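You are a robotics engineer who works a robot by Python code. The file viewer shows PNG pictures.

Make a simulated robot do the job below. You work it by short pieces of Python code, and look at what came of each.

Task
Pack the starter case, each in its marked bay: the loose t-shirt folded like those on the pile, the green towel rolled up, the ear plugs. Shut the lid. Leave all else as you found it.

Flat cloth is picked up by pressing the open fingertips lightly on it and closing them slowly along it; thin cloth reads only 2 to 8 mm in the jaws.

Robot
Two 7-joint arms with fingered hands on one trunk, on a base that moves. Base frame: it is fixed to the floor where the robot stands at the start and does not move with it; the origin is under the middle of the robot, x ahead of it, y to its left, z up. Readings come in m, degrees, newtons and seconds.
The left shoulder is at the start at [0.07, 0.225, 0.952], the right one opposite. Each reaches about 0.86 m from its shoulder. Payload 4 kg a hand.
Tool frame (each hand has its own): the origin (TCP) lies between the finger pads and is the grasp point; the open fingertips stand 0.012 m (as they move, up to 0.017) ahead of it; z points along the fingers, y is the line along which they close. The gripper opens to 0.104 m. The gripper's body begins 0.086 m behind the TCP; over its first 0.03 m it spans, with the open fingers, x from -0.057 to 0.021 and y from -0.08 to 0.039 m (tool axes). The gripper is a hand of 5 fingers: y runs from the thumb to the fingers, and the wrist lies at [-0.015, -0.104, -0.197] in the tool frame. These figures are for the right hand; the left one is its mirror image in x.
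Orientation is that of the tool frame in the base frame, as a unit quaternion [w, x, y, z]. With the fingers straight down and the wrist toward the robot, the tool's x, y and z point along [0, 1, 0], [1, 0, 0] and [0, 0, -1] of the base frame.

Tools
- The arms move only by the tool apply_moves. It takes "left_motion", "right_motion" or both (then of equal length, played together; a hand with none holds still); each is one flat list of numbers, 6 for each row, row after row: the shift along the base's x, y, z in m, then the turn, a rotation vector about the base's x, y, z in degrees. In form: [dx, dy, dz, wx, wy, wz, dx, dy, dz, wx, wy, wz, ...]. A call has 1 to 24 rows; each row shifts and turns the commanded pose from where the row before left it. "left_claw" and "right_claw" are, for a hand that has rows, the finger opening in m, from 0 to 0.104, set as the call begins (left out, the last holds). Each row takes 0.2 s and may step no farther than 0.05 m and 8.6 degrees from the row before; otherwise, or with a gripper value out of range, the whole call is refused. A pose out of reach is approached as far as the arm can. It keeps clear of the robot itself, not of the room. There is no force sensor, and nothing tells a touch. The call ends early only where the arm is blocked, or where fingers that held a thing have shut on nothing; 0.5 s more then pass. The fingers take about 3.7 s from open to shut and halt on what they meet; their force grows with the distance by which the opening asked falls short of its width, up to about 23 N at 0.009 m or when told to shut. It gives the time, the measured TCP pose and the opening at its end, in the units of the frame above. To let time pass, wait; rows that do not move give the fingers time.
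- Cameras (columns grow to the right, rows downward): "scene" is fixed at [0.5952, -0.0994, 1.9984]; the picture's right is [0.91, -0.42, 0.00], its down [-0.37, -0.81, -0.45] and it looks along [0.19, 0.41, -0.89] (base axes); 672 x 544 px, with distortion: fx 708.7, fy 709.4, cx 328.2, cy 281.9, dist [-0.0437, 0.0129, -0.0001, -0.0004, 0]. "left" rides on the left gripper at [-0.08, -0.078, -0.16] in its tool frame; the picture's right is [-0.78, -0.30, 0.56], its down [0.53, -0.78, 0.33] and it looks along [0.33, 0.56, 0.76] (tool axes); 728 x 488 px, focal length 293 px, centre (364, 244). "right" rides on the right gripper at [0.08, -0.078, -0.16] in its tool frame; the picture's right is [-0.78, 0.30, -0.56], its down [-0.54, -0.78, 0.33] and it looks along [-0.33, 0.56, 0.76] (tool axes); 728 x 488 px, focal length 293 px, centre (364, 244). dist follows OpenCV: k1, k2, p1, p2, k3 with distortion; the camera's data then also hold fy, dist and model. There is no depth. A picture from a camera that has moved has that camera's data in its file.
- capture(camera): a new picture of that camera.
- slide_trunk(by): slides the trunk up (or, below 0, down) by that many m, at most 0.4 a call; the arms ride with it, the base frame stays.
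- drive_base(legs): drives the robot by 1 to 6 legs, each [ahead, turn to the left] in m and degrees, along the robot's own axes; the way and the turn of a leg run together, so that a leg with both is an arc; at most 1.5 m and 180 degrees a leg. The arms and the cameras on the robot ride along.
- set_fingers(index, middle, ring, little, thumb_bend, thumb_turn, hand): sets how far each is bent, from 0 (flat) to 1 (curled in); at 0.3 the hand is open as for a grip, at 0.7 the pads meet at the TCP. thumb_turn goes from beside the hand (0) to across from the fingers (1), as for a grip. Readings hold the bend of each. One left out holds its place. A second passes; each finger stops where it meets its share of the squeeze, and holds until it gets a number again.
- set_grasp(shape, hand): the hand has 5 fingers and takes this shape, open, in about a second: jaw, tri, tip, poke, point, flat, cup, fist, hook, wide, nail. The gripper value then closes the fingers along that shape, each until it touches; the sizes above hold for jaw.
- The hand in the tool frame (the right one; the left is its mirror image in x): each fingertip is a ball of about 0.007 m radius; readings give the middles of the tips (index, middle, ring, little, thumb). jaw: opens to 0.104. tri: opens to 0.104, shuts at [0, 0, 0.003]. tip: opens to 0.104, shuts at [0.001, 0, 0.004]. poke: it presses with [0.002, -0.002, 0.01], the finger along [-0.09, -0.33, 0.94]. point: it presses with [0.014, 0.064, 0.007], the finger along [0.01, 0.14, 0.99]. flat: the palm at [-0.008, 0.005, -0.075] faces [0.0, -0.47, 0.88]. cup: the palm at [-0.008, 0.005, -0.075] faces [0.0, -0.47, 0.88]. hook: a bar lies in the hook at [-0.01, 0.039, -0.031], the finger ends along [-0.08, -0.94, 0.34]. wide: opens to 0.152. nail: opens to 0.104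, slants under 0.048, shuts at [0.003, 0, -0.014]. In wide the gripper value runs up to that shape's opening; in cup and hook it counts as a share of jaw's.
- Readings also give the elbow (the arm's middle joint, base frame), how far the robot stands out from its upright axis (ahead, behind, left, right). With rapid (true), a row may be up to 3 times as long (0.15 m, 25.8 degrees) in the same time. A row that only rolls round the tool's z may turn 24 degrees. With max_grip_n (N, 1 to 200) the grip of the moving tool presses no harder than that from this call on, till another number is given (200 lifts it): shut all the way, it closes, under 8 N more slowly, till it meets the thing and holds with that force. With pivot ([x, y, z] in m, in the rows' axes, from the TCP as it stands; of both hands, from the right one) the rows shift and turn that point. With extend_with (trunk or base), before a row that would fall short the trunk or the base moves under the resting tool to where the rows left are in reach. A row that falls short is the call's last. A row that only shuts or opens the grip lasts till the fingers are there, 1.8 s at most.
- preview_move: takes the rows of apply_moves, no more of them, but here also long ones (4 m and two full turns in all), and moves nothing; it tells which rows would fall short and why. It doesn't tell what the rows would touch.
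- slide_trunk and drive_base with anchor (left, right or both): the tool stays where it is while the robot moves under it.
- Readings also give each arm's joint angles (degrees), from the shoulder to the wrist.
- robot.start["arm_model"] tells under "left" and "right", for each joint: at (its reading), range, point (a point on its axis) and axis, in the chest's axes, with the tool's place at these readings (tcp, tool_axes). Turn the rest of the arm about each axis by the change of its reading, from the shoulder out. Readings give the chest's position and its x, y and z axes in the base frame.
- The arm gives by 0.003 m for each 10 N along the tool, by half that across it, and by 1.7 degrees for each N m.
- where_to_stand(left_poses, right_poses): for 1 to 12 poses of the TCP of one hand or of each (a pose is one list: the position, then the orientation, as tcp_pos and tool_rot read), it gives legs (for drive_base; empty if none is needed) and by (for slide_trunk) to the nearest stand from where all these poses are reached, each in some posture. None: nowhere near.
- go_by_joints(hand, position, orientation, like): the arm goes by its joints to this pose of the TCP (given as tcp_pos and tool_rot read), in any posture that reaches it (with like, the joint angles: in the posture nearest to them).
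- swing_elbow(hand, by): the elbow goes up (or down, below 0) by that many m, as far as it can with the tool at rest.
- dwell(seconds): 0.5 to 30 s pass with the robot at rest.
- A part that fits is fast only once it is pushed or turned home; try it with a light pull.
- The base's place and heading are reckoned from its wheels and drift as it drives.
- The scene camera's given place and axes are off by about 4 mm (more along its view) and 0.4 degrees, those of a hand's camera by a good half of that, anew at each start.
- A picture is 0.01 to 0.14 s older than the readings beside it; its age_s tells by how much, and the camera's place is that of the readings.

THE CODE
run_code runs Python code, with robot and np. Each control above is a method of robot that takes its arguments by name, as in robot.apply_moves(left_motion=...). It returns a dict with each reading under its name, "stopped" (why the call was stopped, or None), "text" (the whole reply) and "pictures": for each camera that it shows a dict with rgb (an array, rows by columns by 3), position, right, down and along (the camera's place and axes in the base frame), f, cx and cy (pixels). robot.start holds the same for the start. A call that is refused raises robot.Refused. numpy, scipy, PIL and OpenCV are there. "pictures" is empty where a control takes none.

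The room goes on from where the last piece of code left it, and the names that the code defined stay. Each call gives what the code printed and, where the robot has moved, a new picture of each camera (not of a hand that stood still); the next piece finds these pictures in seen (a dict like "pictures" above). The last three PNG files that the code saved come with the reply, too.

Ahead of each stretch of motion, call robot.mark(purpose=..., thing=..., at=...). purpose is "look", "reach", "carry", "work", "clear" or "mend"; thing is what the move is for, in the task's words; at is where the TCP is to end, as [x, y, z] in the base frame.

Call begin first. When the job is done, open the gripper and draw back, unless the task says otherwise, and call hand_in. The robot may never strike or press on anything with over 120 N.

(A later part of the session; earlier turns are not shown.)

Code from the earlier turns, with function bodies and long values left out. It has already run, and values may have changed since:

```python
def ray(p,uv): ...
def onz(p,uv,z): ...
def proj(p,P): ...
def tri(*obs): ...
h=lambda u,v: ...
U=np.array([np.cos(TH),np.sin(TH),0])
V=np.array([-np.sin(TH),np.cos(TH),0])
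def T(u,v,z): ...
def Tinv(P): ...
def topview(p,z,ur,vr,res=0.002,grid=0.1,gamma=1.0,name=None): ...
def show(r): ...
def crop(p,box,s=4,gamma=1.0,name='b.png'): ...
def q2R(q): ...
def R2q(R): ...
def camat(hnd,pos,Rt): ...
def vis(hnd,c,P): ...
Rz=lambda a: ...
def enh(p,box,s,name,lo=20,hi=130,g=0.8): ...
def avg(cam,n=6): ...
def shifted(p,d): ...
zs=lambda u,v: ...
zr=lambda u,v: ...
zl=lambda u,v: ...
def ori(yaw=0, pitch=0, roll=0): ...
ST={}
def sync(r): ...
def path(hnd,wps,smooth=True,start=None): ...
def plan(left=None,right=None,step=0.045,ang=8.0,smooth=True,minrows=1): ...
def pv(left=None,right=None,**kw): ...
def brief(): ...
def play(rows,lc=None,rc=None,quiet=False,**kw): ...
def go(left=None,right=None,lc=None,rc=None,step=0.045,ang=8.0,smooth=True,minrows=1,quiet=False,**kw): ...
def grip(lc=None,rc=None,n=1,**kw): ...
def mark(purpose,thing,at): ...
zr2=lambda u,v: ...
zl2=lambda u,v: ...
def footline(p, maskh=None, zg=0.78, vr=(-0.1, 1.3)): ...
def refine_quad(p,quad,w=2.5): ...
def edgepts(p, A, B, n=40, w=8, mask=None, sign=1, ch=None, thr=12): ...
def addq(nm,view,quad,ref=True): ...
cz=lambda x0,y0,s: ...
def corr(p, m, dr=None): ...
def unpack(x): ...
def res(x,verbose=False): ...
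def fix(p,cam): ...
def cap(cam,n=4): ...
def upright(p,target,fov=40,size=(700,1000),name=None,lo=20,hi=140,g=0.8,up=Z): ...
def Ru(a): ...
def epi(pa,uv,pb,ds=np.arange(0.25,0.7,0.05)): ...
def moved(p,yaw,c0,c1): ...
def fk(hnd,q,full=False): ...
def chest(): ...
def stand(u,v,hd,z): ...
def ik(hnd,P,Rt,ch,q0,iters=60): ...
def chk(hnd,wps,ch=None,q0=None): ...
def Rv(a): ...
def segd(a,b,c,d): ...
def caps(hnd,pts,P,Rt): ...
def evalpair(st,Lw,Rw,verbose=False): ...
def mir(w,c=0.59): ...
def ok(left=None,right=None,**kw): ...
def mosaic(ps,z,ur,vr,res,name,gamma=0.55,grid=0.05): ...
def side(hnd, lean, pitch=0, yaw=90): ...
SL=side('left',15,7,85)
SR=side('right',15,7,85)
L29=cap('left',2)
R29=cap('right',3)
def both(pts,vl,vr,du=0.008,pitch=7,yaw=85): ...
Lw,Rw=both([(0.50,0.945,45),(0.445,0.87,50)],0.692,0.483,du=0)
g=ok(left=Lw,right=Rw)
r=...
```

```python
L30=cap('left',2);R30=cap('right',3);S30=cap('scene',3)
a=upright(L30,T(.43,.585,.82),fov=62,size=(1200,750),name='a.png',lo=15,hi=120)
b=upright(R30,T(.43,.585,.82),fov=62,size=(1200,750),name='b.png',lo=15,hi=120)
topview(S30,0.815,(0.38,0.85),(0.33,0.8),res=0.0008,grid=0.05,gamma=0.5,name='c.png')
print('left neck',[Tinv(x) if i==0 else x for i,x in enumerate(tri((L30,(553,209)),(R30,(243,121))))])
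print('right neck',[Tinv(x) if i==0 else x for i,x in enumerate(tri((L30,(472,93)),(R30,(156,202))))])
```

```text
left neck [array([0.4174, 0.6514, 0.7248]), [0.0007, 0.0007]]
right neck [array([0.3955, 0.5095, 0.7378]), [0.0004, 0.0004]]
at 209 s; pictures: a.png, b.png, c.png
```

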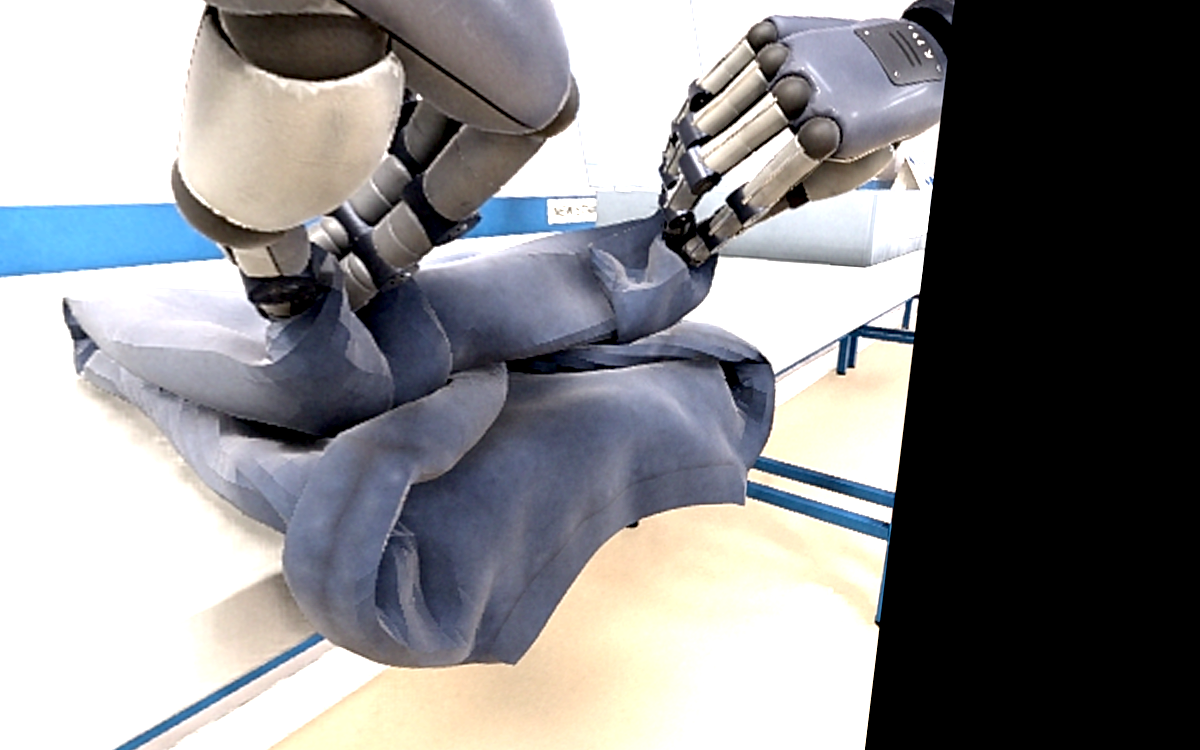

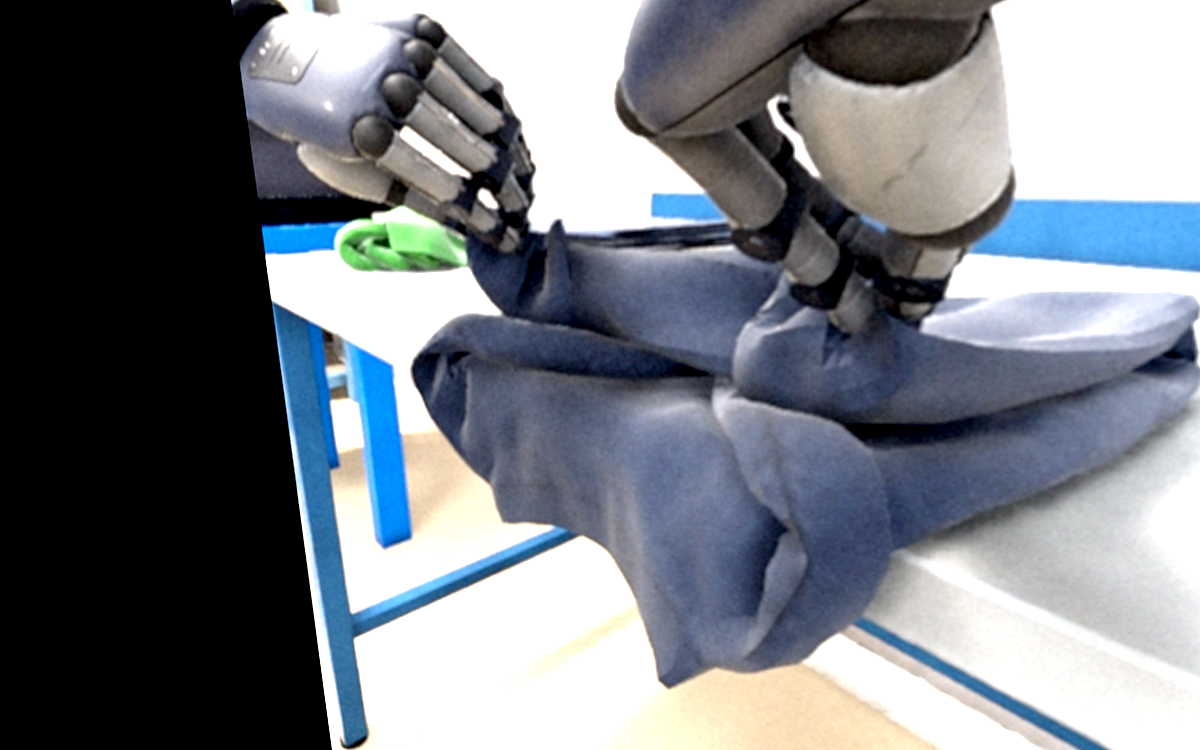

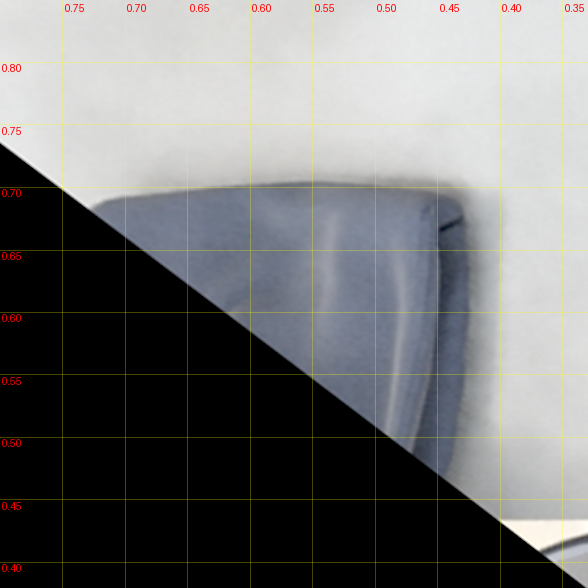

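```python
Lw,Rw=both([(0.398,0.842,65)],0.694,0.481,du=0)
Lw2=[((0.375,0.70,0.865),side('left',65,7,85)),((0.33,0.705,0.89),side('left',62,15,70))];Rw2=[((0.375,0.475,0.865),side('right',65,7,85)),((0.33,0.47,0.89),side('right',62,15,70))]
g=ok(left=Lw+Lw2,right=Rw+Rw2);print(g)
if g[0]:
    r=go(left=Lw,right=Rw,step=0.015,quiet=True)
    mark('clear','loose t-shirt',(0.33,0.47,0.89))
    r=grip(lc=0.04,rc=0.04,n=1,quiet=True)
    r=go(left=Lw2,right=Rw2,step=0.025)
```

```text
(True, 'ok 5')
left [0.3307 0.7054 0.8904] err [0.0007 0.0004 0.0004] 0.2 open 0.0403 q [-47.2, 42.5, -30.6, 111.4, 2.3, 35.8, -56.9] elbow [0.01 1.03 1.14]
right [0.3296 0.4693 0.8909] err [-0.0004 -0.0007  0.0009] 0.3 open 0.0398 q [-41.4, 49.8, -42.9, 111.4, 24.5, 39.7, -76.3] elbow [0.07 0.12 1.15]
t 216.1 chest [0.127  0.587  1.3246] stopped None
at 216 s; pictures: scene, right, left
```

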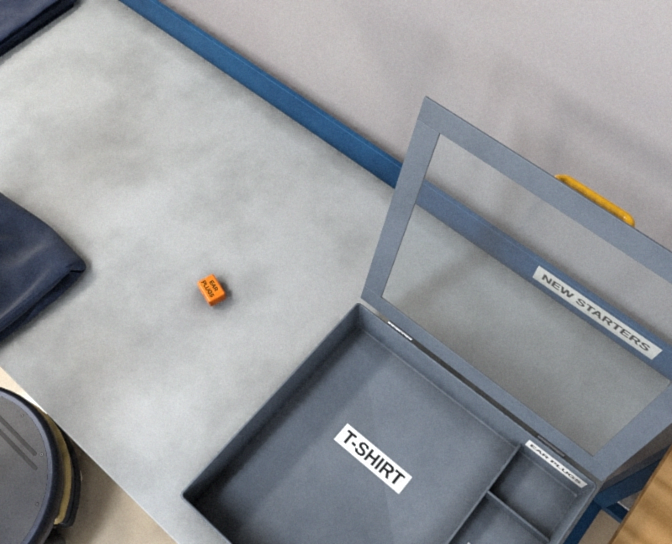

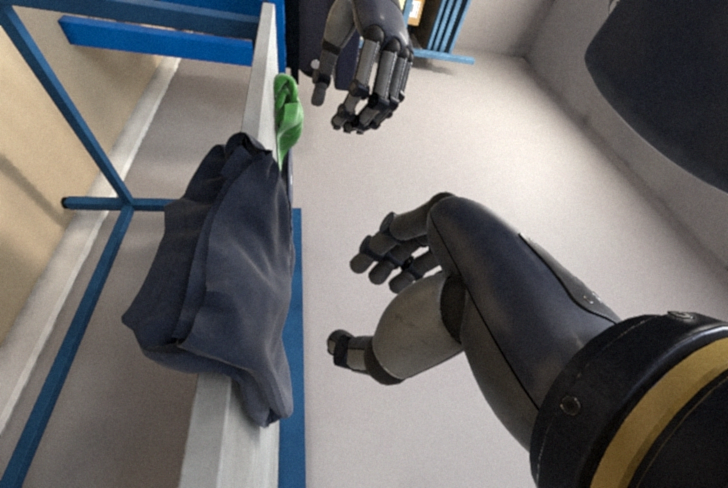

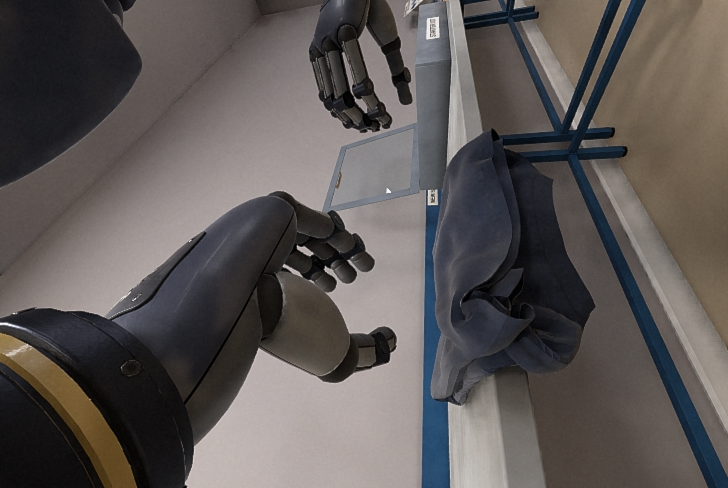

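```python
L31=cap('left',3);R31=cap('right',4);S31=cap('scene',3)
a=upright(L31,T(.41,.585,.79),fov=45,size=(1300,700),name='a.png',lo=10,hi=110)
b=upright(R31,T(.41,.585,.79),fov=45,size=(1300,700),name='b.png',lo=10,hi=110)
topview(S31,0.815,(0.38,0.85),(0.33,0.8),res=0.0008,grid=0.05,gamma=0.5,name='c.png')
print(Tinv(L31['position']),Tinv(R31['position']))
```

```text
[0.1555 0.788  0.8495] [0.1563 0.389  0.852 ]
at 217 s; pictures: a.png, b.png, c.png
```

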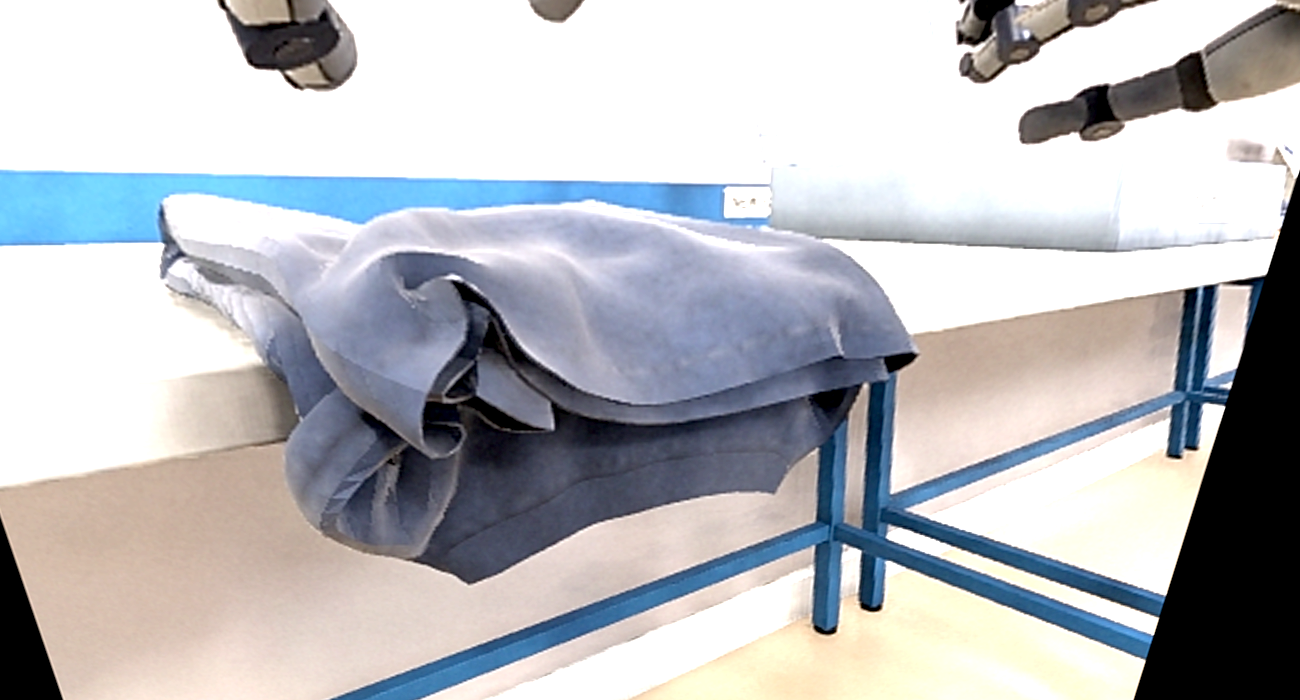

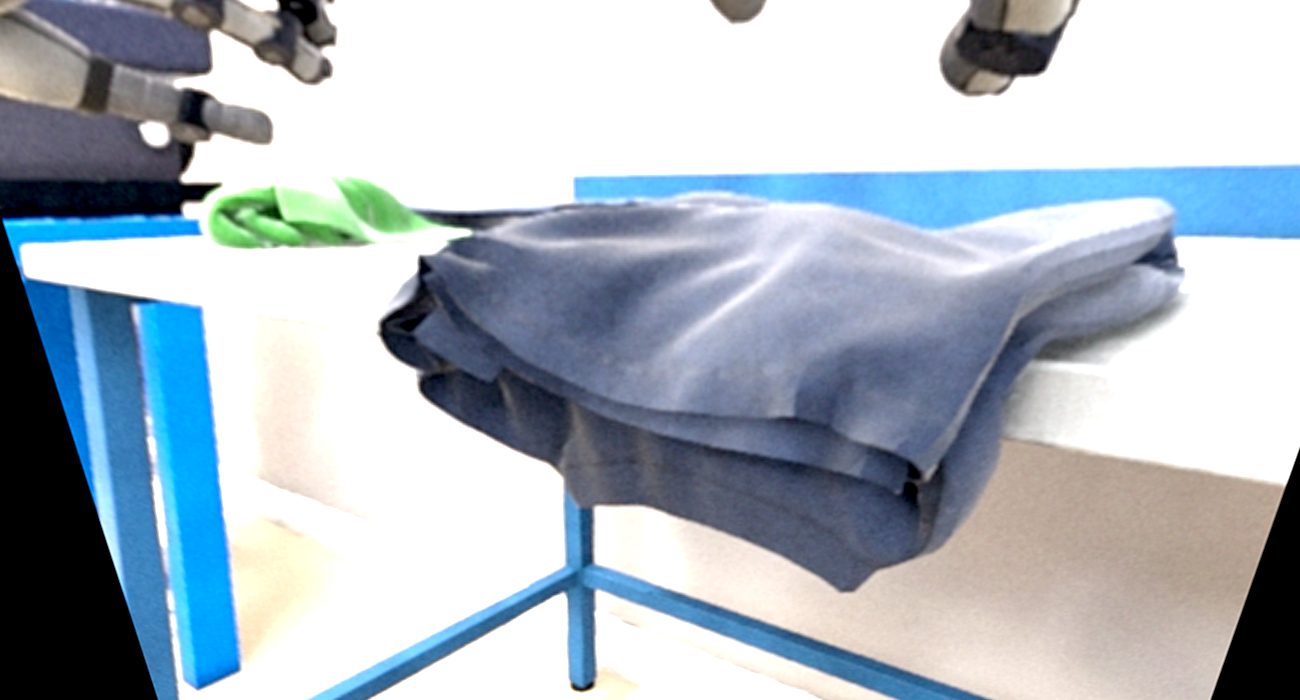

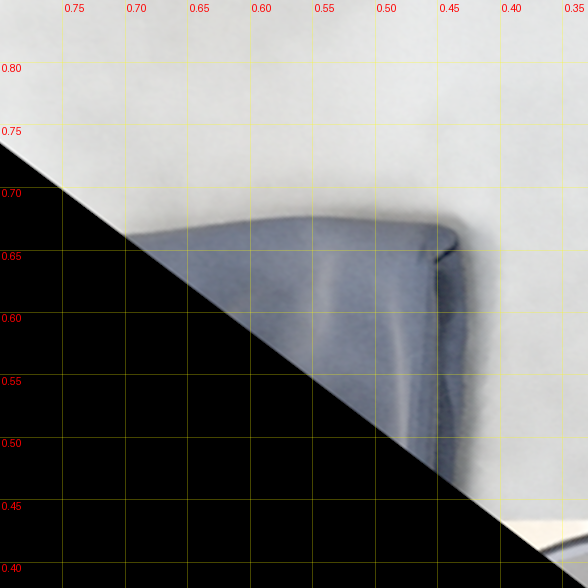

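```python
for nm,p,q in[('L neck',(470,583),(580,505)),('R neck',(776,492),(847,590)),('hem R corner',(917,354),(925,478)),('flap corner',(554,429),(493,383)),('hem L peak',(458,277),(423,258)),('hem L corner',(427,452),(381,330)),('hem mid',(843,357),(830,425)),('R shoulder',(856,388),(920,520))]:
    X,e=tri((a,p),(b,q));print(nm,Tinv(X),e)
def onu(p,uv,u):
    o,d=ray(p,uv);return o+d*(u-o@U)/(d@U)
def onv(p,uv,v):
    o,d=ray(p,uv);return o+d*(v-o@V)/(d@V)
print('edge',Tinv(onu(a,(200,374),.433)),Tinv(onu(a,(200,455),.433)),Tinv(onu(b,(1100,365),.433)),Tinv(onu(b,(1100,452),.433)))
for uv in[(285,460),(320,530),(415,558),(460,430),(300,420)]:
    print(uv,[ (x[1],x[2]) for x in epi(a,uv,b,np.array([.26,.28,.30,.32]))])
for uv in[(998,440),(930,552),(880,570)]:
    print(uv,[ (x[1],x[2]) for x in epi(b,uv,a,np.array([.26,.28,.30,.32]))])
```

```text
L neck [0.4401 0.6509 0.7013] [0.0004, 0.0004]
R neck [0.4172 0.503  0.7118] [0.0006, 0.0006]
hem R corner [0.3713 0.4622 0.7777] [0.002, 0.002]
flap corner [0.3839 0.6458 0.7737] [0.0007, 0.0007]
hem L peak [0.3785 0.6803 0.8246] [0.0019, 0.0019]
hem L corner [0.3664 0.6981 0.7866] [0.0055, 0.0055]
hem mid [0.3856 0.4971 0.7807] [0.0003, 0.0003]
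R shoulder [0.3962 0.4712 0.7573] [0.0037, 0.0037]
edge [0.433 0.739 0.797] [0.433  0.7411 0.7722] [0.433  0.4335 0.7998] [0.433  0.4311 0.7733]
(285, 460) [(array([400., 347.]), array([0.397, 0.726, 0.777])), (array([438., 354.]), array([0.416, 0.721, 0.771])), (array([474., 360.]), array([0.434, 0.717, 0.765])), (array([508., 366.]), array([0.453, 0.712, 0.76 ]))]
(320, 530) [(array([395., 392.]), array([0.389, 0.72 , 0.757])), (array([434., 401.]), array([0.407, 0.715, 0.75 ])), (array([470., 409.]), array([0.425, 0.71 , 0.743])), (array([504., 417.]), array([0.443, 0.705, 0.736]))]
(415, 558) [(array([404., 427.]), array([0.377, 0.698, 0.747])), (array([445., 438.]), array([0.394, 0.691, 0.739])), (array([484., 449.]), array([0.411, 0.684, 0.731])), (array([521., 458.]), array([0.428, 0.677, 0.723]))]
(460, 430) [(array([435., 356.]), array([0.382, 0.68 , 0.781])), (array([479., 364.]), array([0.399, 0.672, 0.775])), (array([522., 371.]), array([0.417, 0.664, 0.77 ])), (array([562., 378.]), array([0.434, 0.655, 0.765]))]
(300, 420) [(array([408., 327.]), array([0.399, 0.721, 0.787])), (array([447., 333.]), array([0.417, 0.716, 0.782])), (array([484., 338.]), array([0.436, 0.711, 0.777])), (array([519., 343.]), array([0.455, 0.705, 0.772]))]
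(998, 440) [(array([882., 340.]), array([0.399, 0.452, 0.782])), (array([844., 346.]), array([0.417, 0.457, 0.776])), (array([808., 353.]), array([0.436, 0.461, 0.771])), (array([774., 359.]), array([0.455, 0.466, 0.765]))]
(930, 552) [(array([890., 414.]), array([0.383, 0.464, 0.75 ])), (array([851., 425.]), array([0.401, 0.469, 0.742])), (array([814., 435.]), array([0.418, 0.475, 0.734])), (array([779., 444.]), array([0.436, 0.481, 0.726]))]
(880, 570) [(array([887., 435.]), array([0.376, 0.475, 0.744])), (array([847., 446.]), array([0.393, 0.482, 0.735])), (array([808., 458.]), array([0.41 , 0.489, 0.727])), (array([772., 469.]), array([0.427, 0.495, 0.719]))]
at 217 s; pictures: none, as the robot has not moved
```

```python
def pr(pts,vl,vr,yaw=15):
    return [((u,vl,z),ori(-yaw,p)) for u,z,p in pts],[((u,vr,z),ori(yaw,p)) for u,z,p in pts]
Lw,Rw=pr([(0.33,0.735,108),(0.415,0.767,108),(0.40,0.80,105),(0.46,0.92,80),(0.56,1.08,50),(0.62,1.20,30)],0.695,0.468)
for st in[(0.047,0.587,0,1.0),(0.047,0.587,0,1.08),(0.0,0.587,0,1.05)]:
    print(st,evalpair(st,Lw,Rw,True))
```

```text
[  -0.   40.  -78.  102. -141.  -98.  128.] [  -0.   41.  -78.  102. -141.  -99.  129.] 0.0 0.0 0.076 [0.12 1.01 0.73] [0.12 0.16 0.74]
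[  11.   40.  -76.  104. -131.  -91.  130.] [  10.   42.  -76.  104. -131.  -91.  131.] 0.0 0.0 0.076 [0.17 1.01 0.74] [0.17 0.16 0.75]
[  10.   45.  -78.  115. -128.  -86.  124.] [   9.   47.  -77.  115. -128.  -87.  125.] 0.0 0.0 0.079 [0.16 1.03 0.76] [0.16 0.14 0.76]
[  6.  49. -51. 141. -76. -53.  88.] [  6.  53. -50. 141. -76. -54.  92.] 0.067 0.07 0.098 [0.15 1.05 0.77] [0.15 0.11 0.79]
[ 70.  36. -35. 137.  27. -89.  50.] [ 70.  40. -35. 137.  29. -86.  51.] 0.0 0.0 0.099 [0.38 1.   0.92] [0.37 0.16 0.93]
[102.  27. -42.  96.  54. -96.  38.] [102.  29. -43.  96.  56. -94.  37.] 0.0 0.0 0.086 [0.41 0.95 1.08] [0.4  0.21 1.08]
(0.047, 0.587, 0, 1.0) (np.float64(0.07), np.float64(0.076), np.float64(0.458))
[   3.   32.  -83.   81. -138. -109.  134.] [   2.   33.  -82.   81. -138. -109.  135.] 0.0 0.0 0.076 [0.13 0.97 0.79] [0.13 0.2  0.79]
[  12.   33.  -82.   85. -130. -102.  136.] [  12.   35.  -81.   85. -130. -102.  138.] 0.0 0.0 0.076 [0.18 0.98 0.8 ] [0.18 0.19 0.8 ]
[  11.   39.  -82.   97. -130.  -96.  131.] [  10.   40.  -81.   97. -130.  -97.  132.] 0.0 0.0 0.079 [0.17 1.   0.82] [0.17 0.16 0.82]
[ 15.  53. -71. 137. -91. -65. 105.] [ 14.  55. -71. 137. -92. -66. 107.] 0.0 0.0 0.098 [0.18 1.06 0.87] [0.17 0.1  0.88]
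[ 67.  49. -54. 141.  15. -77.  66.] [ 67.  52. -53. 141.  16. -75.  66.] 0.01 0.013 0.099 [0.33 1.05 1.  ] [0.32 0.11 1.01]
[ 97.  37. -52. 109.  55. -87.  47.] [ 97.  39. -52. 109.  56. -86.  47.] 0.0 0.0 0.086 [0.39 1.   1.13] [0.38 0.17 1.13]
(0.047, 0.587, 0, 1.08) (np.float64(0.013), np.float64(0.076), np.float64(0.513))
[   8.   34.  -82.   87. -134. -103.  134.] [   8.   36.  -81.   87. -134. -104.  135.] 0.0 0.0 0.076 [0.11 0.98 0.77] [0.11 0.19 0.77]
[  18.   34.  -81.   88. -126.  -97.  137.] [  18.   36.  -81.   88. -126.  -97.  138.] 0.0 0.0 0.076 [0.16 0.98 0.78] [0.16 0.18 0.79]
[  17.   40.  -81.  100. -124.  -91.  131.] [  16.   41.  -80.  100. -124.  -92.  132.] 0.0 0.0 0.079 [0.15 1.01 0.8 ] [0.15 0.16 0.8 ]
[ 23.  52. -68. 136. -80. -62. 102.] [ 23.  54. -68. 136. -80. -62. 105.] 0.0 0.0 0.098 [0.16 1.06 0.85] [0.16 0.1  0.86]
[ 71.  46. -52. 132.  20. -72.  61.] [ 72.  49. -53. 132.  21. -70.  62.] 0.0 0.0 0.099 [0.3  1.04 0.99] [0.29 0.12 0.99]
[100.  32. -53.  95.  55. -83.  40.] [101.  34. -54.  95.  57. -81.  40.] 0.0 0.0 0.086 [0.35 0.97 1.11] [0.34 0.19 1.12]
(0.0, 0.587, 0, 1.05) (np.float64(0.0), np.float64(0.076), np.float64(0.492))
at 217 s; pictures: none, as the robot has not moved
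```

```python
mark('reach','loose t-shirt',(0.415,0.468,0.767))
r=robot.drive_base(legs=[[-0.12,0]]);sync(r)
r=robot.slide_trunk(by=-0.30);sync(r);brief()
print(ok(left=Lw[:3],right=Rw[:3]))
print(ok(left=Lw,right=Rw))
```

```text
left [0.2083 0.7031 0.5911] err [0. 0. 0.] 0.0 open 0.0403 q [-47.2, 42.5, -30.6, 111.7, 2.4, 35.3, -56.9] elbow [-0.11  1.02  0.84]
right [0.2079 0.4677 0.5916] err [0. 0. 0.] 0.0 open 0.0398 q [-41.5, 49.8, -42.7, 111.7, 24.5, 39.4, -76.3] elbow [-0.05  0.12  0.85]
t 223.0 chest [0.0039 0.5851 1.0243] stopped None
(True, 'ok 13')
(False, 'left hand would fall short: row 17, 19, 20, 21, 22, 23 (row 17: joint 4 at its end (1 is at the shoulder); short by 0.008 m and 1.0 degrees; another posture of the arm re | right hand would fall short: row 17, 18, 19, 20, 21, 22, 23 (row 17: joint 4 at its end (1 is at the shoulder); short by 0.033 m and 5.0 degrees; another posture of the a')
at 223 s; pictures: scene, right, left
```

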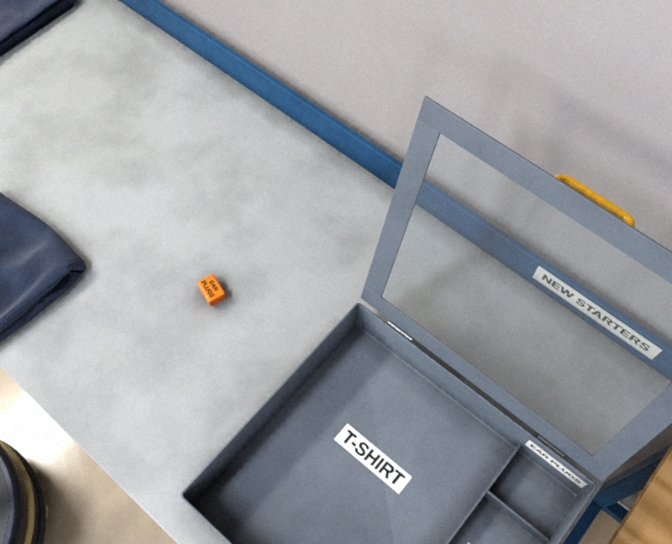

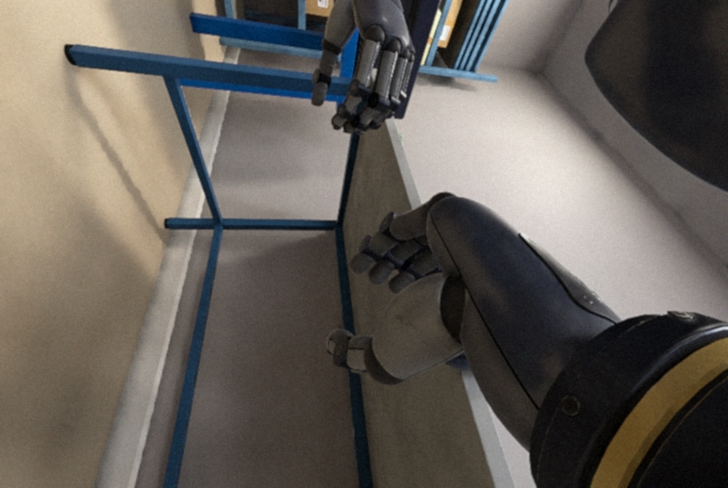

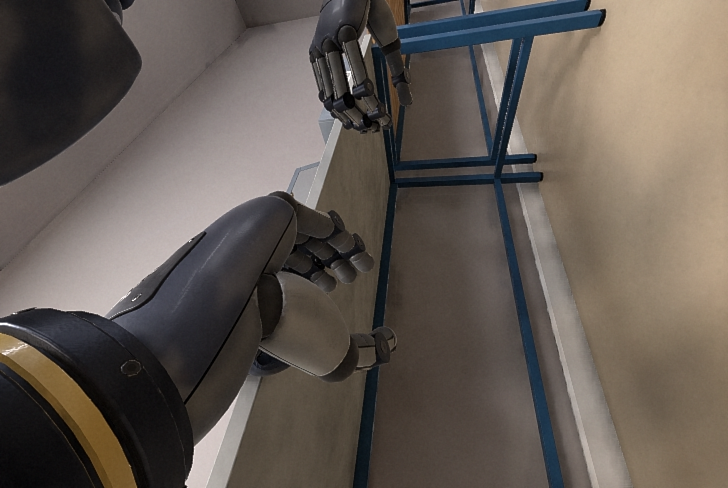

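```python
Lw,Rw=pr([(0.33,0.735,108),(0.415,0.767,108),(0.40,0.80,105),(0.46,0.85,80),(0.55,0.97,35)],0.695,0.468)
print(ok(left=Lw,right=Rw))
r=go(left=Lw[:1],right=Rw[:1],lc=0.104,rc=0.104)
L32=cap('left',2);R32=cap('right',3)
a2=upright(L32,T(.41,.62,.76),fov=62,size=(1200,750),name='a.png',lo=5,hi=110)
b2=upright(R32,T(.41,.55,.76),fov=62,size=(1200,750),name='b.png',lo=5,hi=110)
print(r['left_fingertips'],r['right_fingertips'])
```

```text
(True, 'ok 21')
left [0.3307 0.6954 0.7351] err [0.0007 0.0004 0.0001] 0.3 open 0.1019 q [-19.7, 21.8, -37.9, 92.9, 18.2, 83.9, -22.0] elbow [-0.02  0.92  0.73]
right [0.3299 0.4669 0.7335] err [-0.0001 -0.0011 -0.0015] 0.1 open 0.0971 q [-14.7, 30.4, -48.9, 93.8, 28.9, 89.5, -32.3] elbow [0.02 0.21 0.74]
t 225.5 chest [0.0039 0.585  1.025 ] stopped None
[[-0.0059, 0.0583, 0.003], [0.0107, 0.0591, 0.0043], [0.0276, 0.0607, -0.0001], [0.0433, 0.0545, -0.0183], [0.0007, -0.0602, 0.0021]] [[0.0062, 0.0569, 0.0024], [-0.0108, 0.059, 0.0039], [-0.0273, 0.0596, 0.0003], [-0.0432, 0.0557, -0.0179], [0.0004, -0.0607, 0.0006]]
at 227 s; pictures: scene, right, left, a.png, b.png
```

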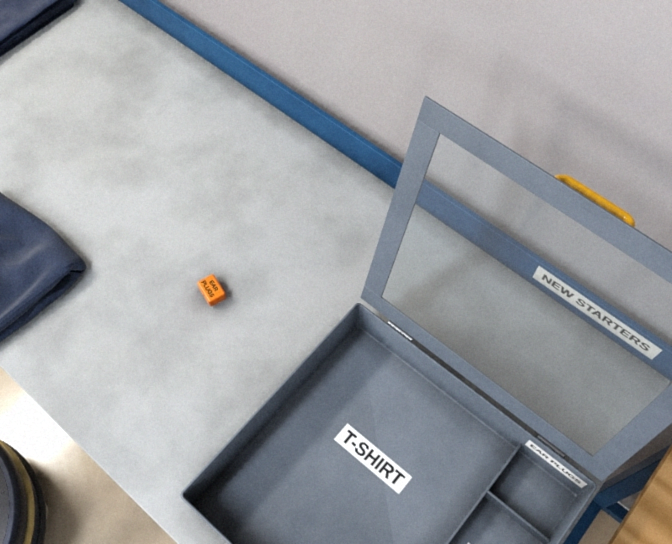

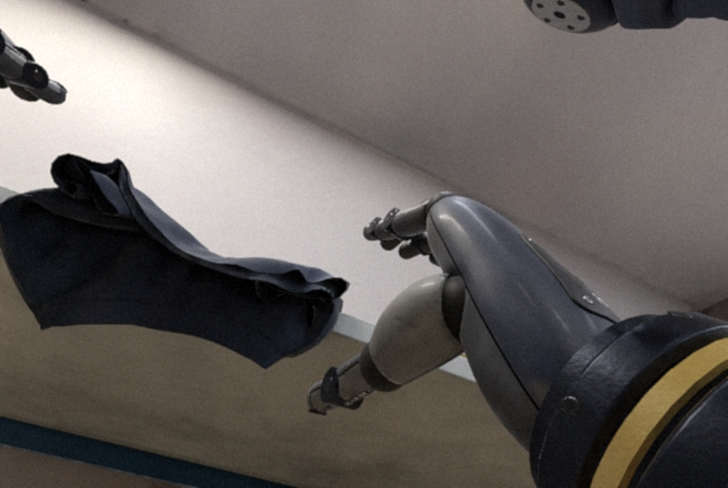

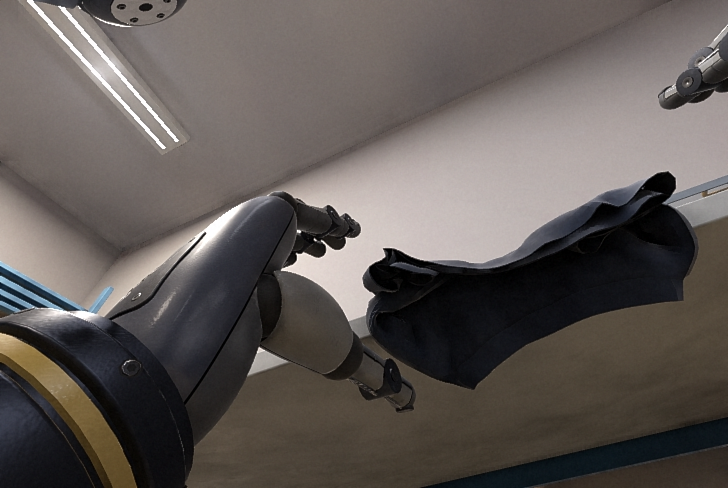

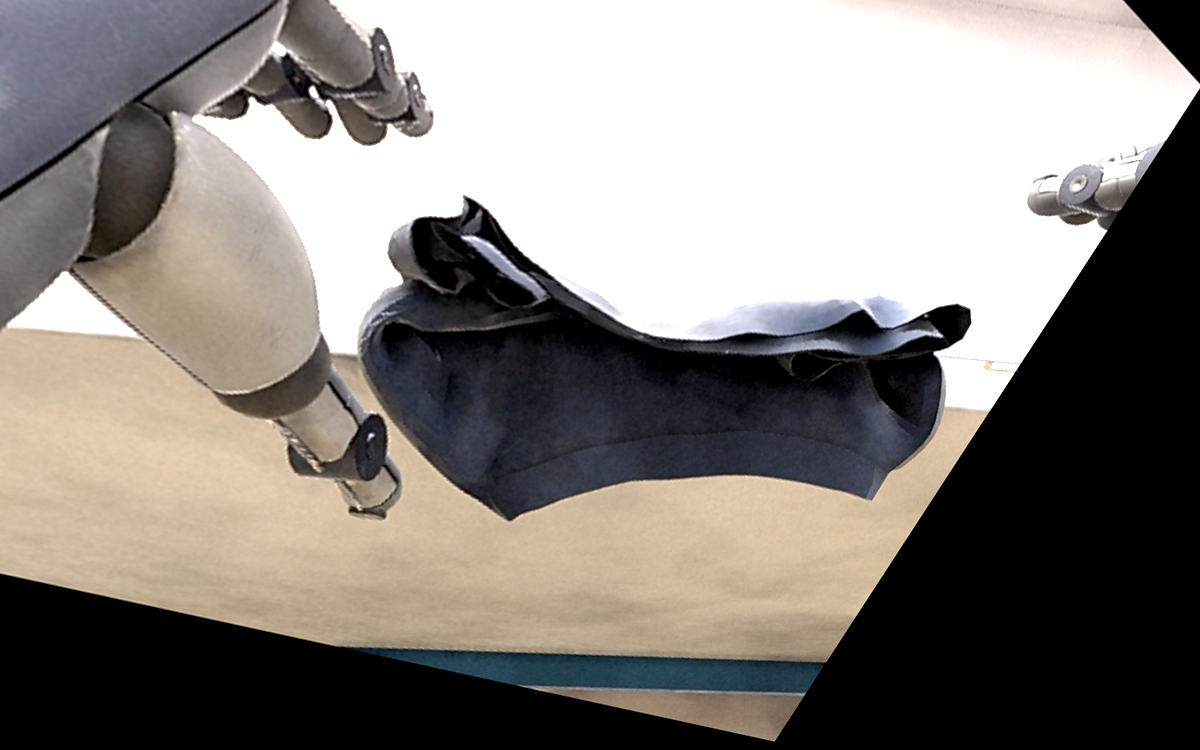

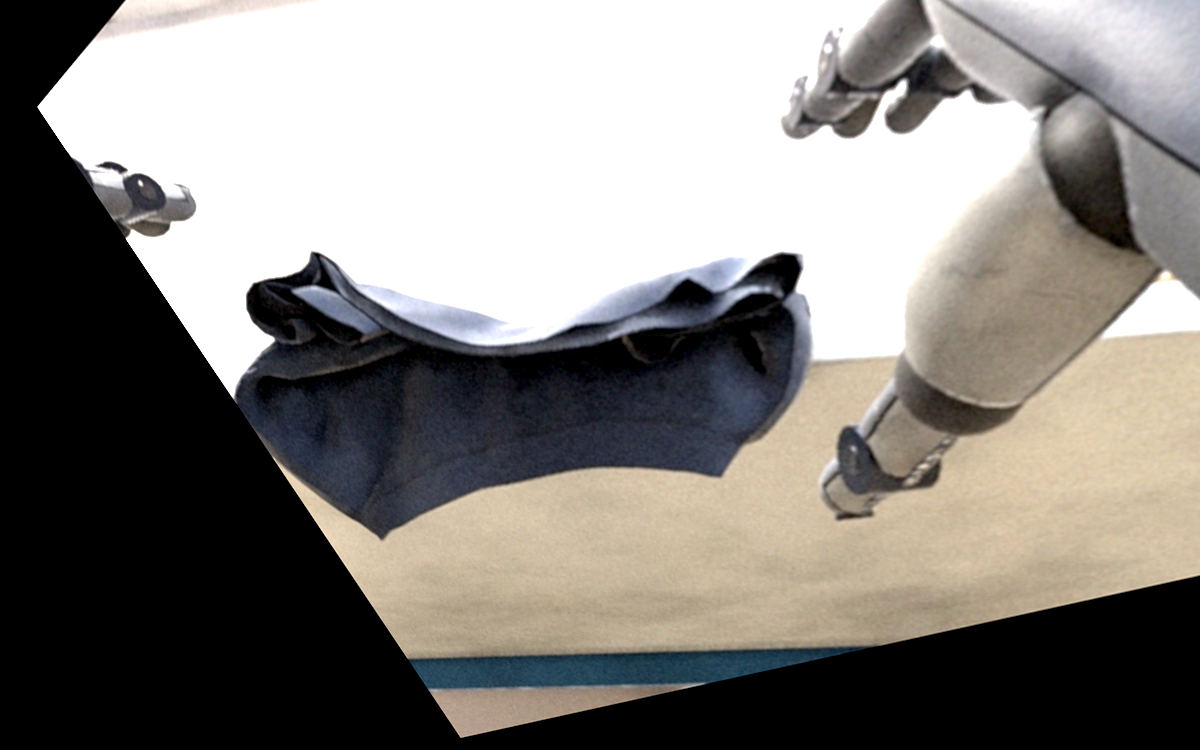

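```python
for nm,obs in[('L neck',[(a2,(510,520)),(b2,(383,540)),(a,(470,583))]),('R neck',[(a2,(872,499)),(b2,(722,477)),(b,(847,590))]),('hem L peak',[(a2,(466,196)),(b2,(315,252)),(a,(458,277))]),('hem R',[(a2,(970,308)),(b2,(802,256)),(b,(925,478))]),('hem L outer',[(a2,(388,250)),(b2,(246,298))]),('L sh outer',[(a2,(359,350)),(b2,(235,398))]),('R sh outer',[(a2,(945,395)),(b2,(811,335))]),('R notch',[(a2,(888,472)),(b2,(745,442)),(a,(790,465))])]:
    X,e=tri(*obs);print(nm,Tinv(X),e)
for uv in[(375,400),(400,432),(430,462),(465,490)]:
    print(uv,[ (x[1],x[2]) for x in epi(a2,uv,a,np.array([.25,.27,.29]))])
for uv in[(800,385),(770,425)]:
    print(uv,[ (x[1],x[2]) for x in epi(b2,uv,b,np.array([.23,.25,.27,.29]))])
```

```text
L neck [0.4375 0.6531 0.7021] [0.0013, 0.0008, 0.0009]
R neck [0.4175 0.5027 0.7119] [0.0005, 0.0002, 0.0006]
hem L peak [0.3763 0.6831 0.8259] [0.0014, 0.0021, 0.0017]
hem R [0.369  0.4641 0.7784] [0.0025, 0.0011, 0.0032]
hem L outer [0.3811 0.7131 0.7991] [0.0028, 0.0028]
L sh outer [0.4026 0.7209 0.76  ] [0.001, 0.001]
R sh outer [0.403  0.4612 0.7616] [0.003, 0.003]
R notch [0.4158 0.493  0.7239] [0.0003, 0.0015, 0.0018]
(375, 400) [(array([364., 597.]), array([0.394, 0.707, 0.731])), (array([328., 552.]), array([0.411, 0.712, 0.741])), (array([294., 510.]), array([0.428, 0.717, 0.75 ]))]
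(400, 432) [(array([388., 606.]), array([0.402, 0.698, 0.722])), (array([355., 564.]), array([0.419, 0.702, 0.731])), (array([323., 524.]), array([0.436, 0.705, 0.74 ]))]
(430, 462) [(array([417., 612.]), array([0.408, 0.686, 0.713])), (array([386., 572.]), array([0.426, 0.689, 0.721])), (array([358., 535.]), array([0.444, 0.692, 0.73 ]))]
(465, 490) [(array([449., 616.]), array([0.414, 0.672, 0.705])), (array([421., 579.]), array([0.432, 0.674, 0.712])), (array([396., 544.]), array([0.45 , 0.676, 0.72 ]))]
(800, 385) [(array([887., 618.]), array([0.38 , 0.474, 0.728])), (array([921., 569.]), array([0.396, 0.47 , 0.738])), (array([953., 522.]), array([0.413, 0.467, 0.748])), (array([982., 479.]), array([0.43 , 0.464, 0.758]))]
(770, 425) [(array([860., 628.]), array([0.387, 0.485, 0.717])), (array([891., 582.]), array([0.405, 0.483, 0.726])), (array([919., 539.]), array([0.423, 0.48 , 0.736])), (array([946., 500.]), array([0.44 , 0.478, 0.745]))]
at 227 s; pictures: none, as the robot has not moved
```

```python
r=robot.set_grasp(shape='wide',hand='left');r=robot.set_grasp(shape='wide',hand='right');ST.update({k:v for k,v in r.items() if k!='pictures'})
print(r['left_fingertips'],r['right_fingertips'],r['left_opening'],r['right_opening'])
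Lw=[((0.37,0.70,0.765),ori(-15,113)),((0.428,0.697,0.781),ori(-15,113))];Rw=[((0.365,0.47,0.762),ori(15,113)),((0.417,0.477,0.778),ori(15,113))]
def tips(hnd,w=None):
    P,Rt=(T(*w[0]),w[1]) if w else (np.array(ST[hnd+'_tcp_pos']),q2R(ST[hnd+'_tool_rot']))
    return np.array([Tinv(P+Rt@np.array(t)) for t in ST[hnd+'_fingertips']]).round(3)
print(tips('left',Lw[1]),tips('right',Rw[1]))
print(ok(left=Lw,right=Rw))
```

```text
[[-0.0063, 0.0829, -0.0134], [0.0115, 0.0833, -0.0133], [0.028, 0.0838, -0.0168], [0.0461, 0.0772, -0.0384], [-0.0002, -0.0832, -0.015]] [[0.0049, 0.0819, -0.0136], [-0.0114, 0.0818, -0.012], [-0.0283, 0.0822, -0.0162], [-0.0448, 0.0748, -0.0353], [-0.0004, -0.0827, -0.0132]] 0.1513 0.1481
[[0.383 0.702 0.852]
 [0.388 0.72  0.852]
 [0.389 0.737 0.852]
 [0.377 0.758 0.837]
 [0.446 0.692 0.699]] [[0.373 0.47  0.848]
 [0.378 0.455 0.849]
 [0.379 0.437 0.847]
 [0.369 0.418 0.833]
 [0.437 0.482 0.697]]
(True, 'ok 3')
at 231 s; pictures: scene, right, left
```

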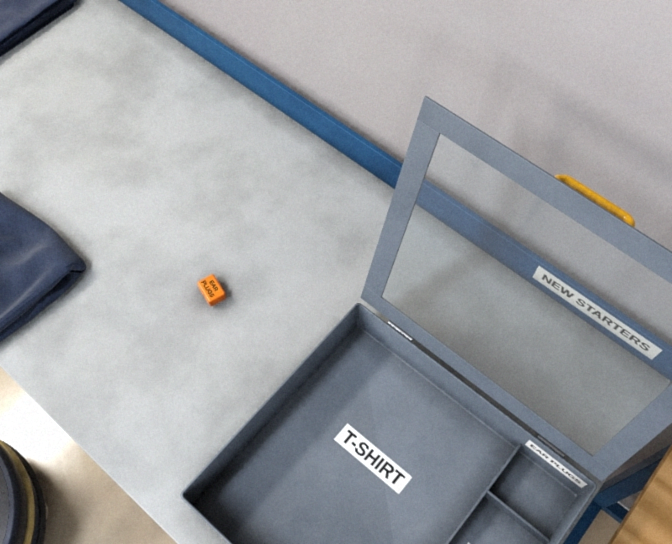

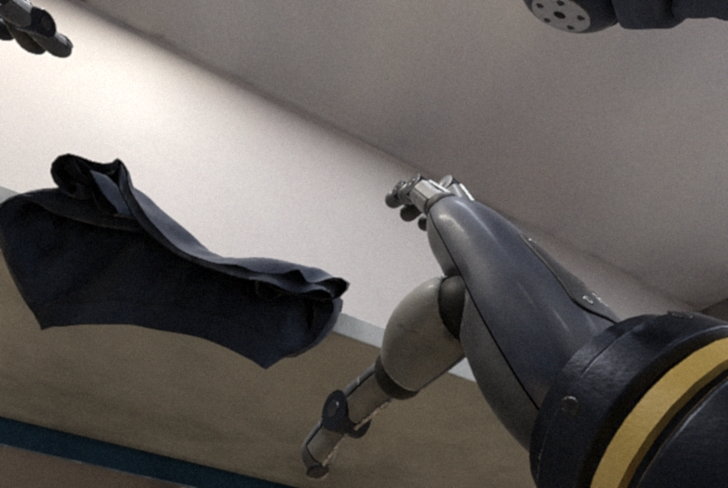

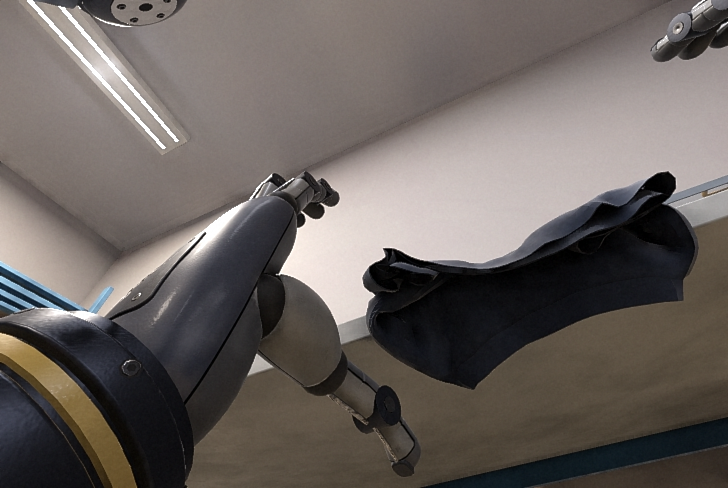

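```python
Lw=[((0.37,0.705,0.775),ori(-15,113)),((0.434,0.697,0.782),ori(-15,113))];Rw=[((0.365,0.465,0.772),ori(15,113)),((0.42,0.477,0.779),ori(15,113))]
r=go(left=Lw,right=Rw,step=0.025,quiet=True)
Lq=cap('left',1);Rq=cap('right',2);enh(Lq,(250,130,560,488),2.2,'a.png',lo=5,hi=100);enh(Rq,(168,130,478,488),2.2,'b.png',lo=5,hi=100)
Lw=[((0.428,0.696,0.793),ori(-15,113)),((0.411,0.695,0.80),ori(-15,112))];Rw=[((0.418,0.478,0.79),ori(15,113)),((0.406,0.479,0.797),ori(15,112))]
r=go(left=Lw,right=Rw,lc=0.085,rc=0.085,minrows=12);print(tips('left'),tips('right'))
```

```text
left [0.4113 0.6959 0.7994] err [ 0.0003  0.0009 -0.0006] 0.2 open 0.0856 q [-9.6, 20.7, -35.2, 97.6, 21.8, 73.2, -20.5] elbow [0.03 0.92 0.71]
right [0.4061 0.4784 0.7961] err [ 0.0001 -0.0006 -0.0009] 0.4 open 0.0842 q [-5.3, 28.6, -45.8, 98.4, 32.5, 79.6, -31.6] elbow [0.07 0.22 0.73]
t 236.0 chest [0.004  0.5851 1.0247] stopped None
[[0.395 0.694 0.846]
 [0.4   0.711 0.846]
 [0.4   0.728 0.845]
 [0.391 0.746 0.839]
 [0.432 0.691 0.753]] [[0.391 0.48  0.842]
 [0.394 0.464 0.843]
 [0.394 0.447 0.842]
 [0.385 0.428 0.836]
 [0.427 0.484 0.751]]
at 236 s; pictures: scene, right, left, a.png, b.png
```

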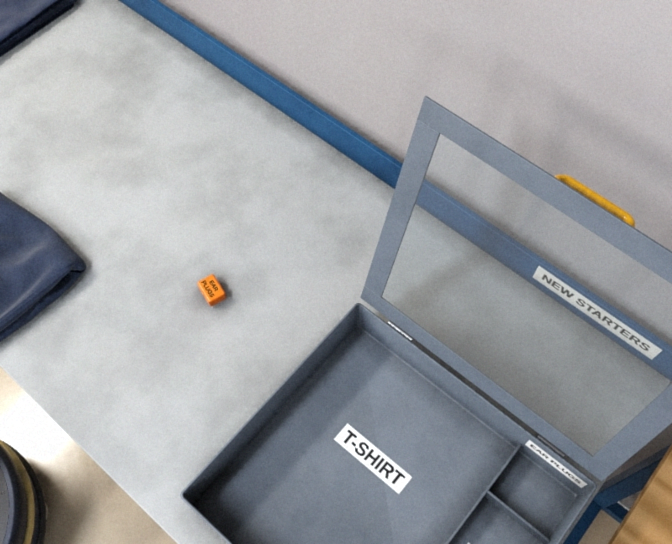

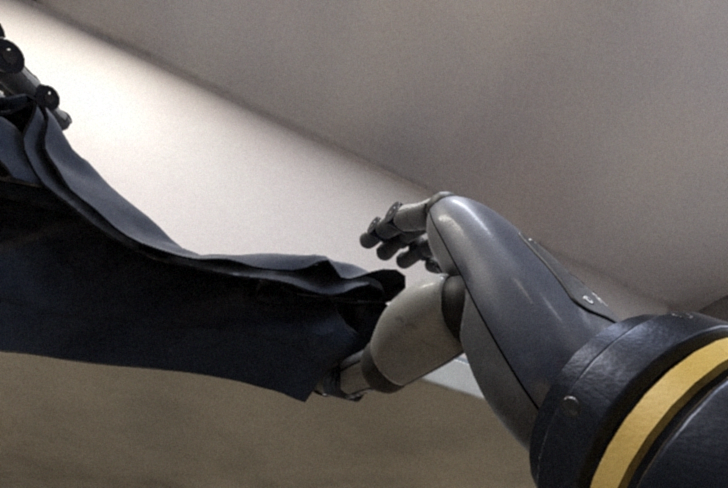

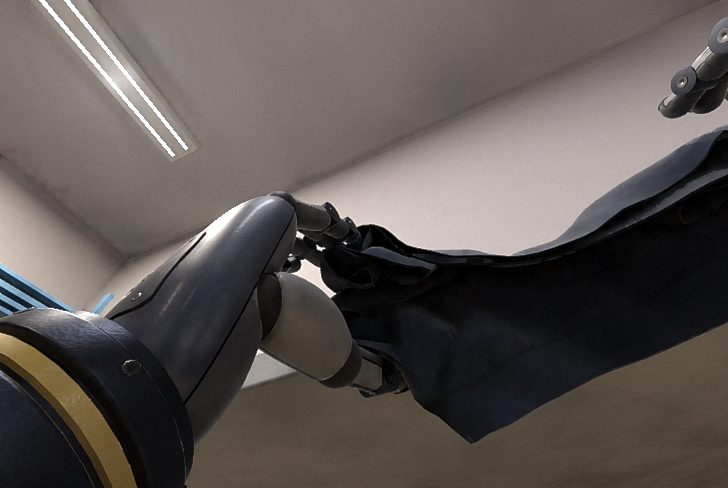

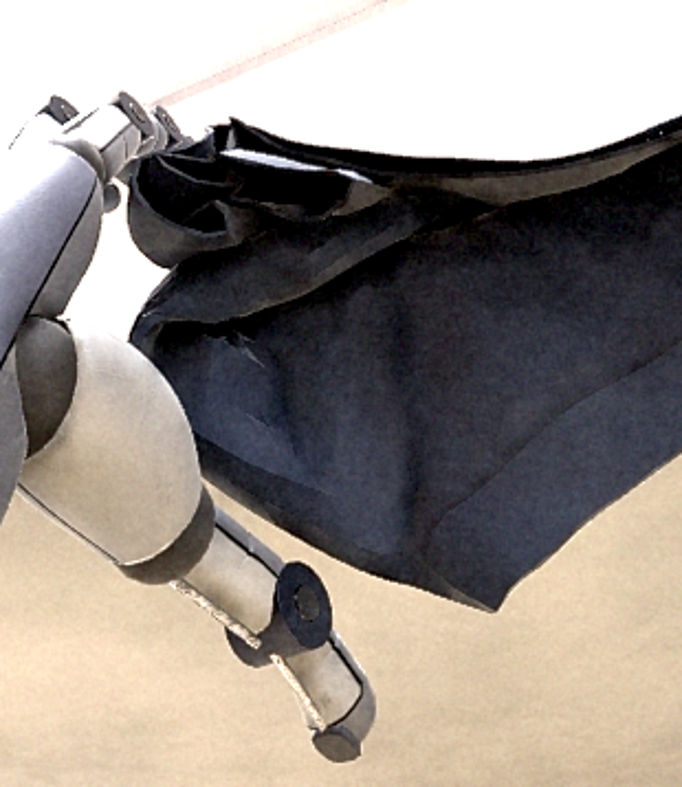

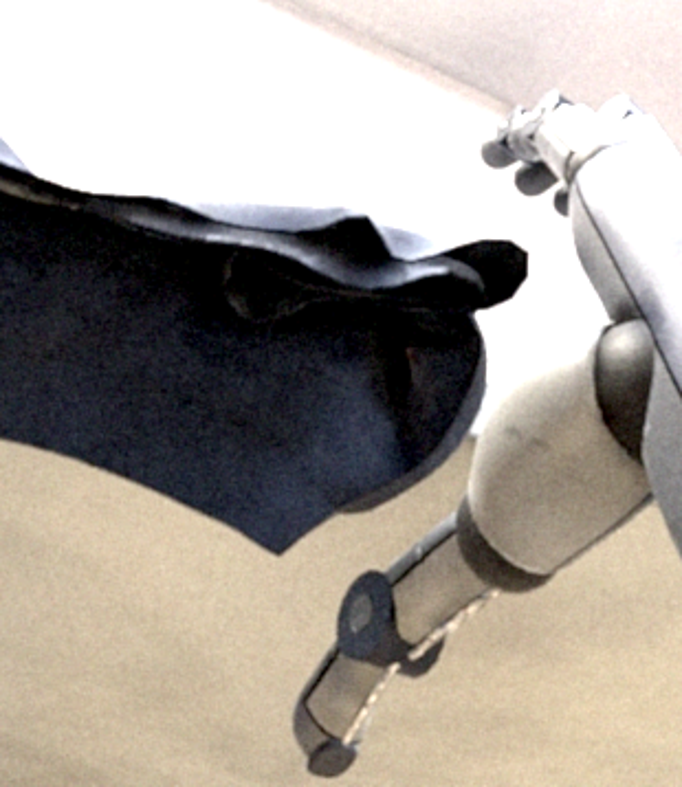

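```python
Lw=[((0.397,0.695,0.803),ori(-15,110))];Rw=[((0.396,0.48,0.80),ori(15,110))]
r=go(left=Lw,right=Rw,lc=0.0,rc=0.0,minrows=4,quiet=True)
Lw=[((0.394,0.695,0.806),ori(-15,103))];Rw=[((0.394,0.481,0.803),ori(15,103))]
r=go(left=Lw,right=Rw,minrows=6,quiet=True)
r=grip(lc=0.0,rc=0.0,n=2);print(r['left_fingertips'],r['right_fingertips'])
Lq=cap('left',2);Rq=cap('right',3);enh(Lq,(250,130,728,488),2.4,'a.png',lo=5,hi=100);enh(Rq,(0,130,478,488),2.4,'b.png',lo=5,hi=100)
```

```text
left [0.3943 0.6958 0.8057] err [ 0.0003  0.0008 -0.0003] 0.2 open 0.0 q [-17.4, 23.9, -33.6, 108.8, 24.8, 61.9, -24.5] elbow [-0.01  0.93  0.73]
right [0.3943 0.4809 0.8018] err [ 0.0003 -0.0001 -0.0012] 0.3 open 0.0 q [-11.4, 32.0, -44.6, 108.5, 36.7, 69.8, -36.8] elbow [0.04 0.2  0.74]
t 240.7 chest [0.0039 0.585  1.0247] stopped None
[[-0.0068, 0.0062, 0.0047], [0.0112, 0.0052, 0.004], [0.0281, 0.0007, 0.0008], [0.0426, 0.0015, -0.0123], [0.0, -0.0147, 0.0043]] [[0.006, 0.0045, 0.0053], [-0.014, 0.0028, 0.0055], [-0.0266, 0.0003, 0.0016], [-0.0427, 0.0399, -0.0111], [-0.0004, -0.0163, 0.0039]]
at 243 s; pictures: scene, right, left, a.png, b.png
```

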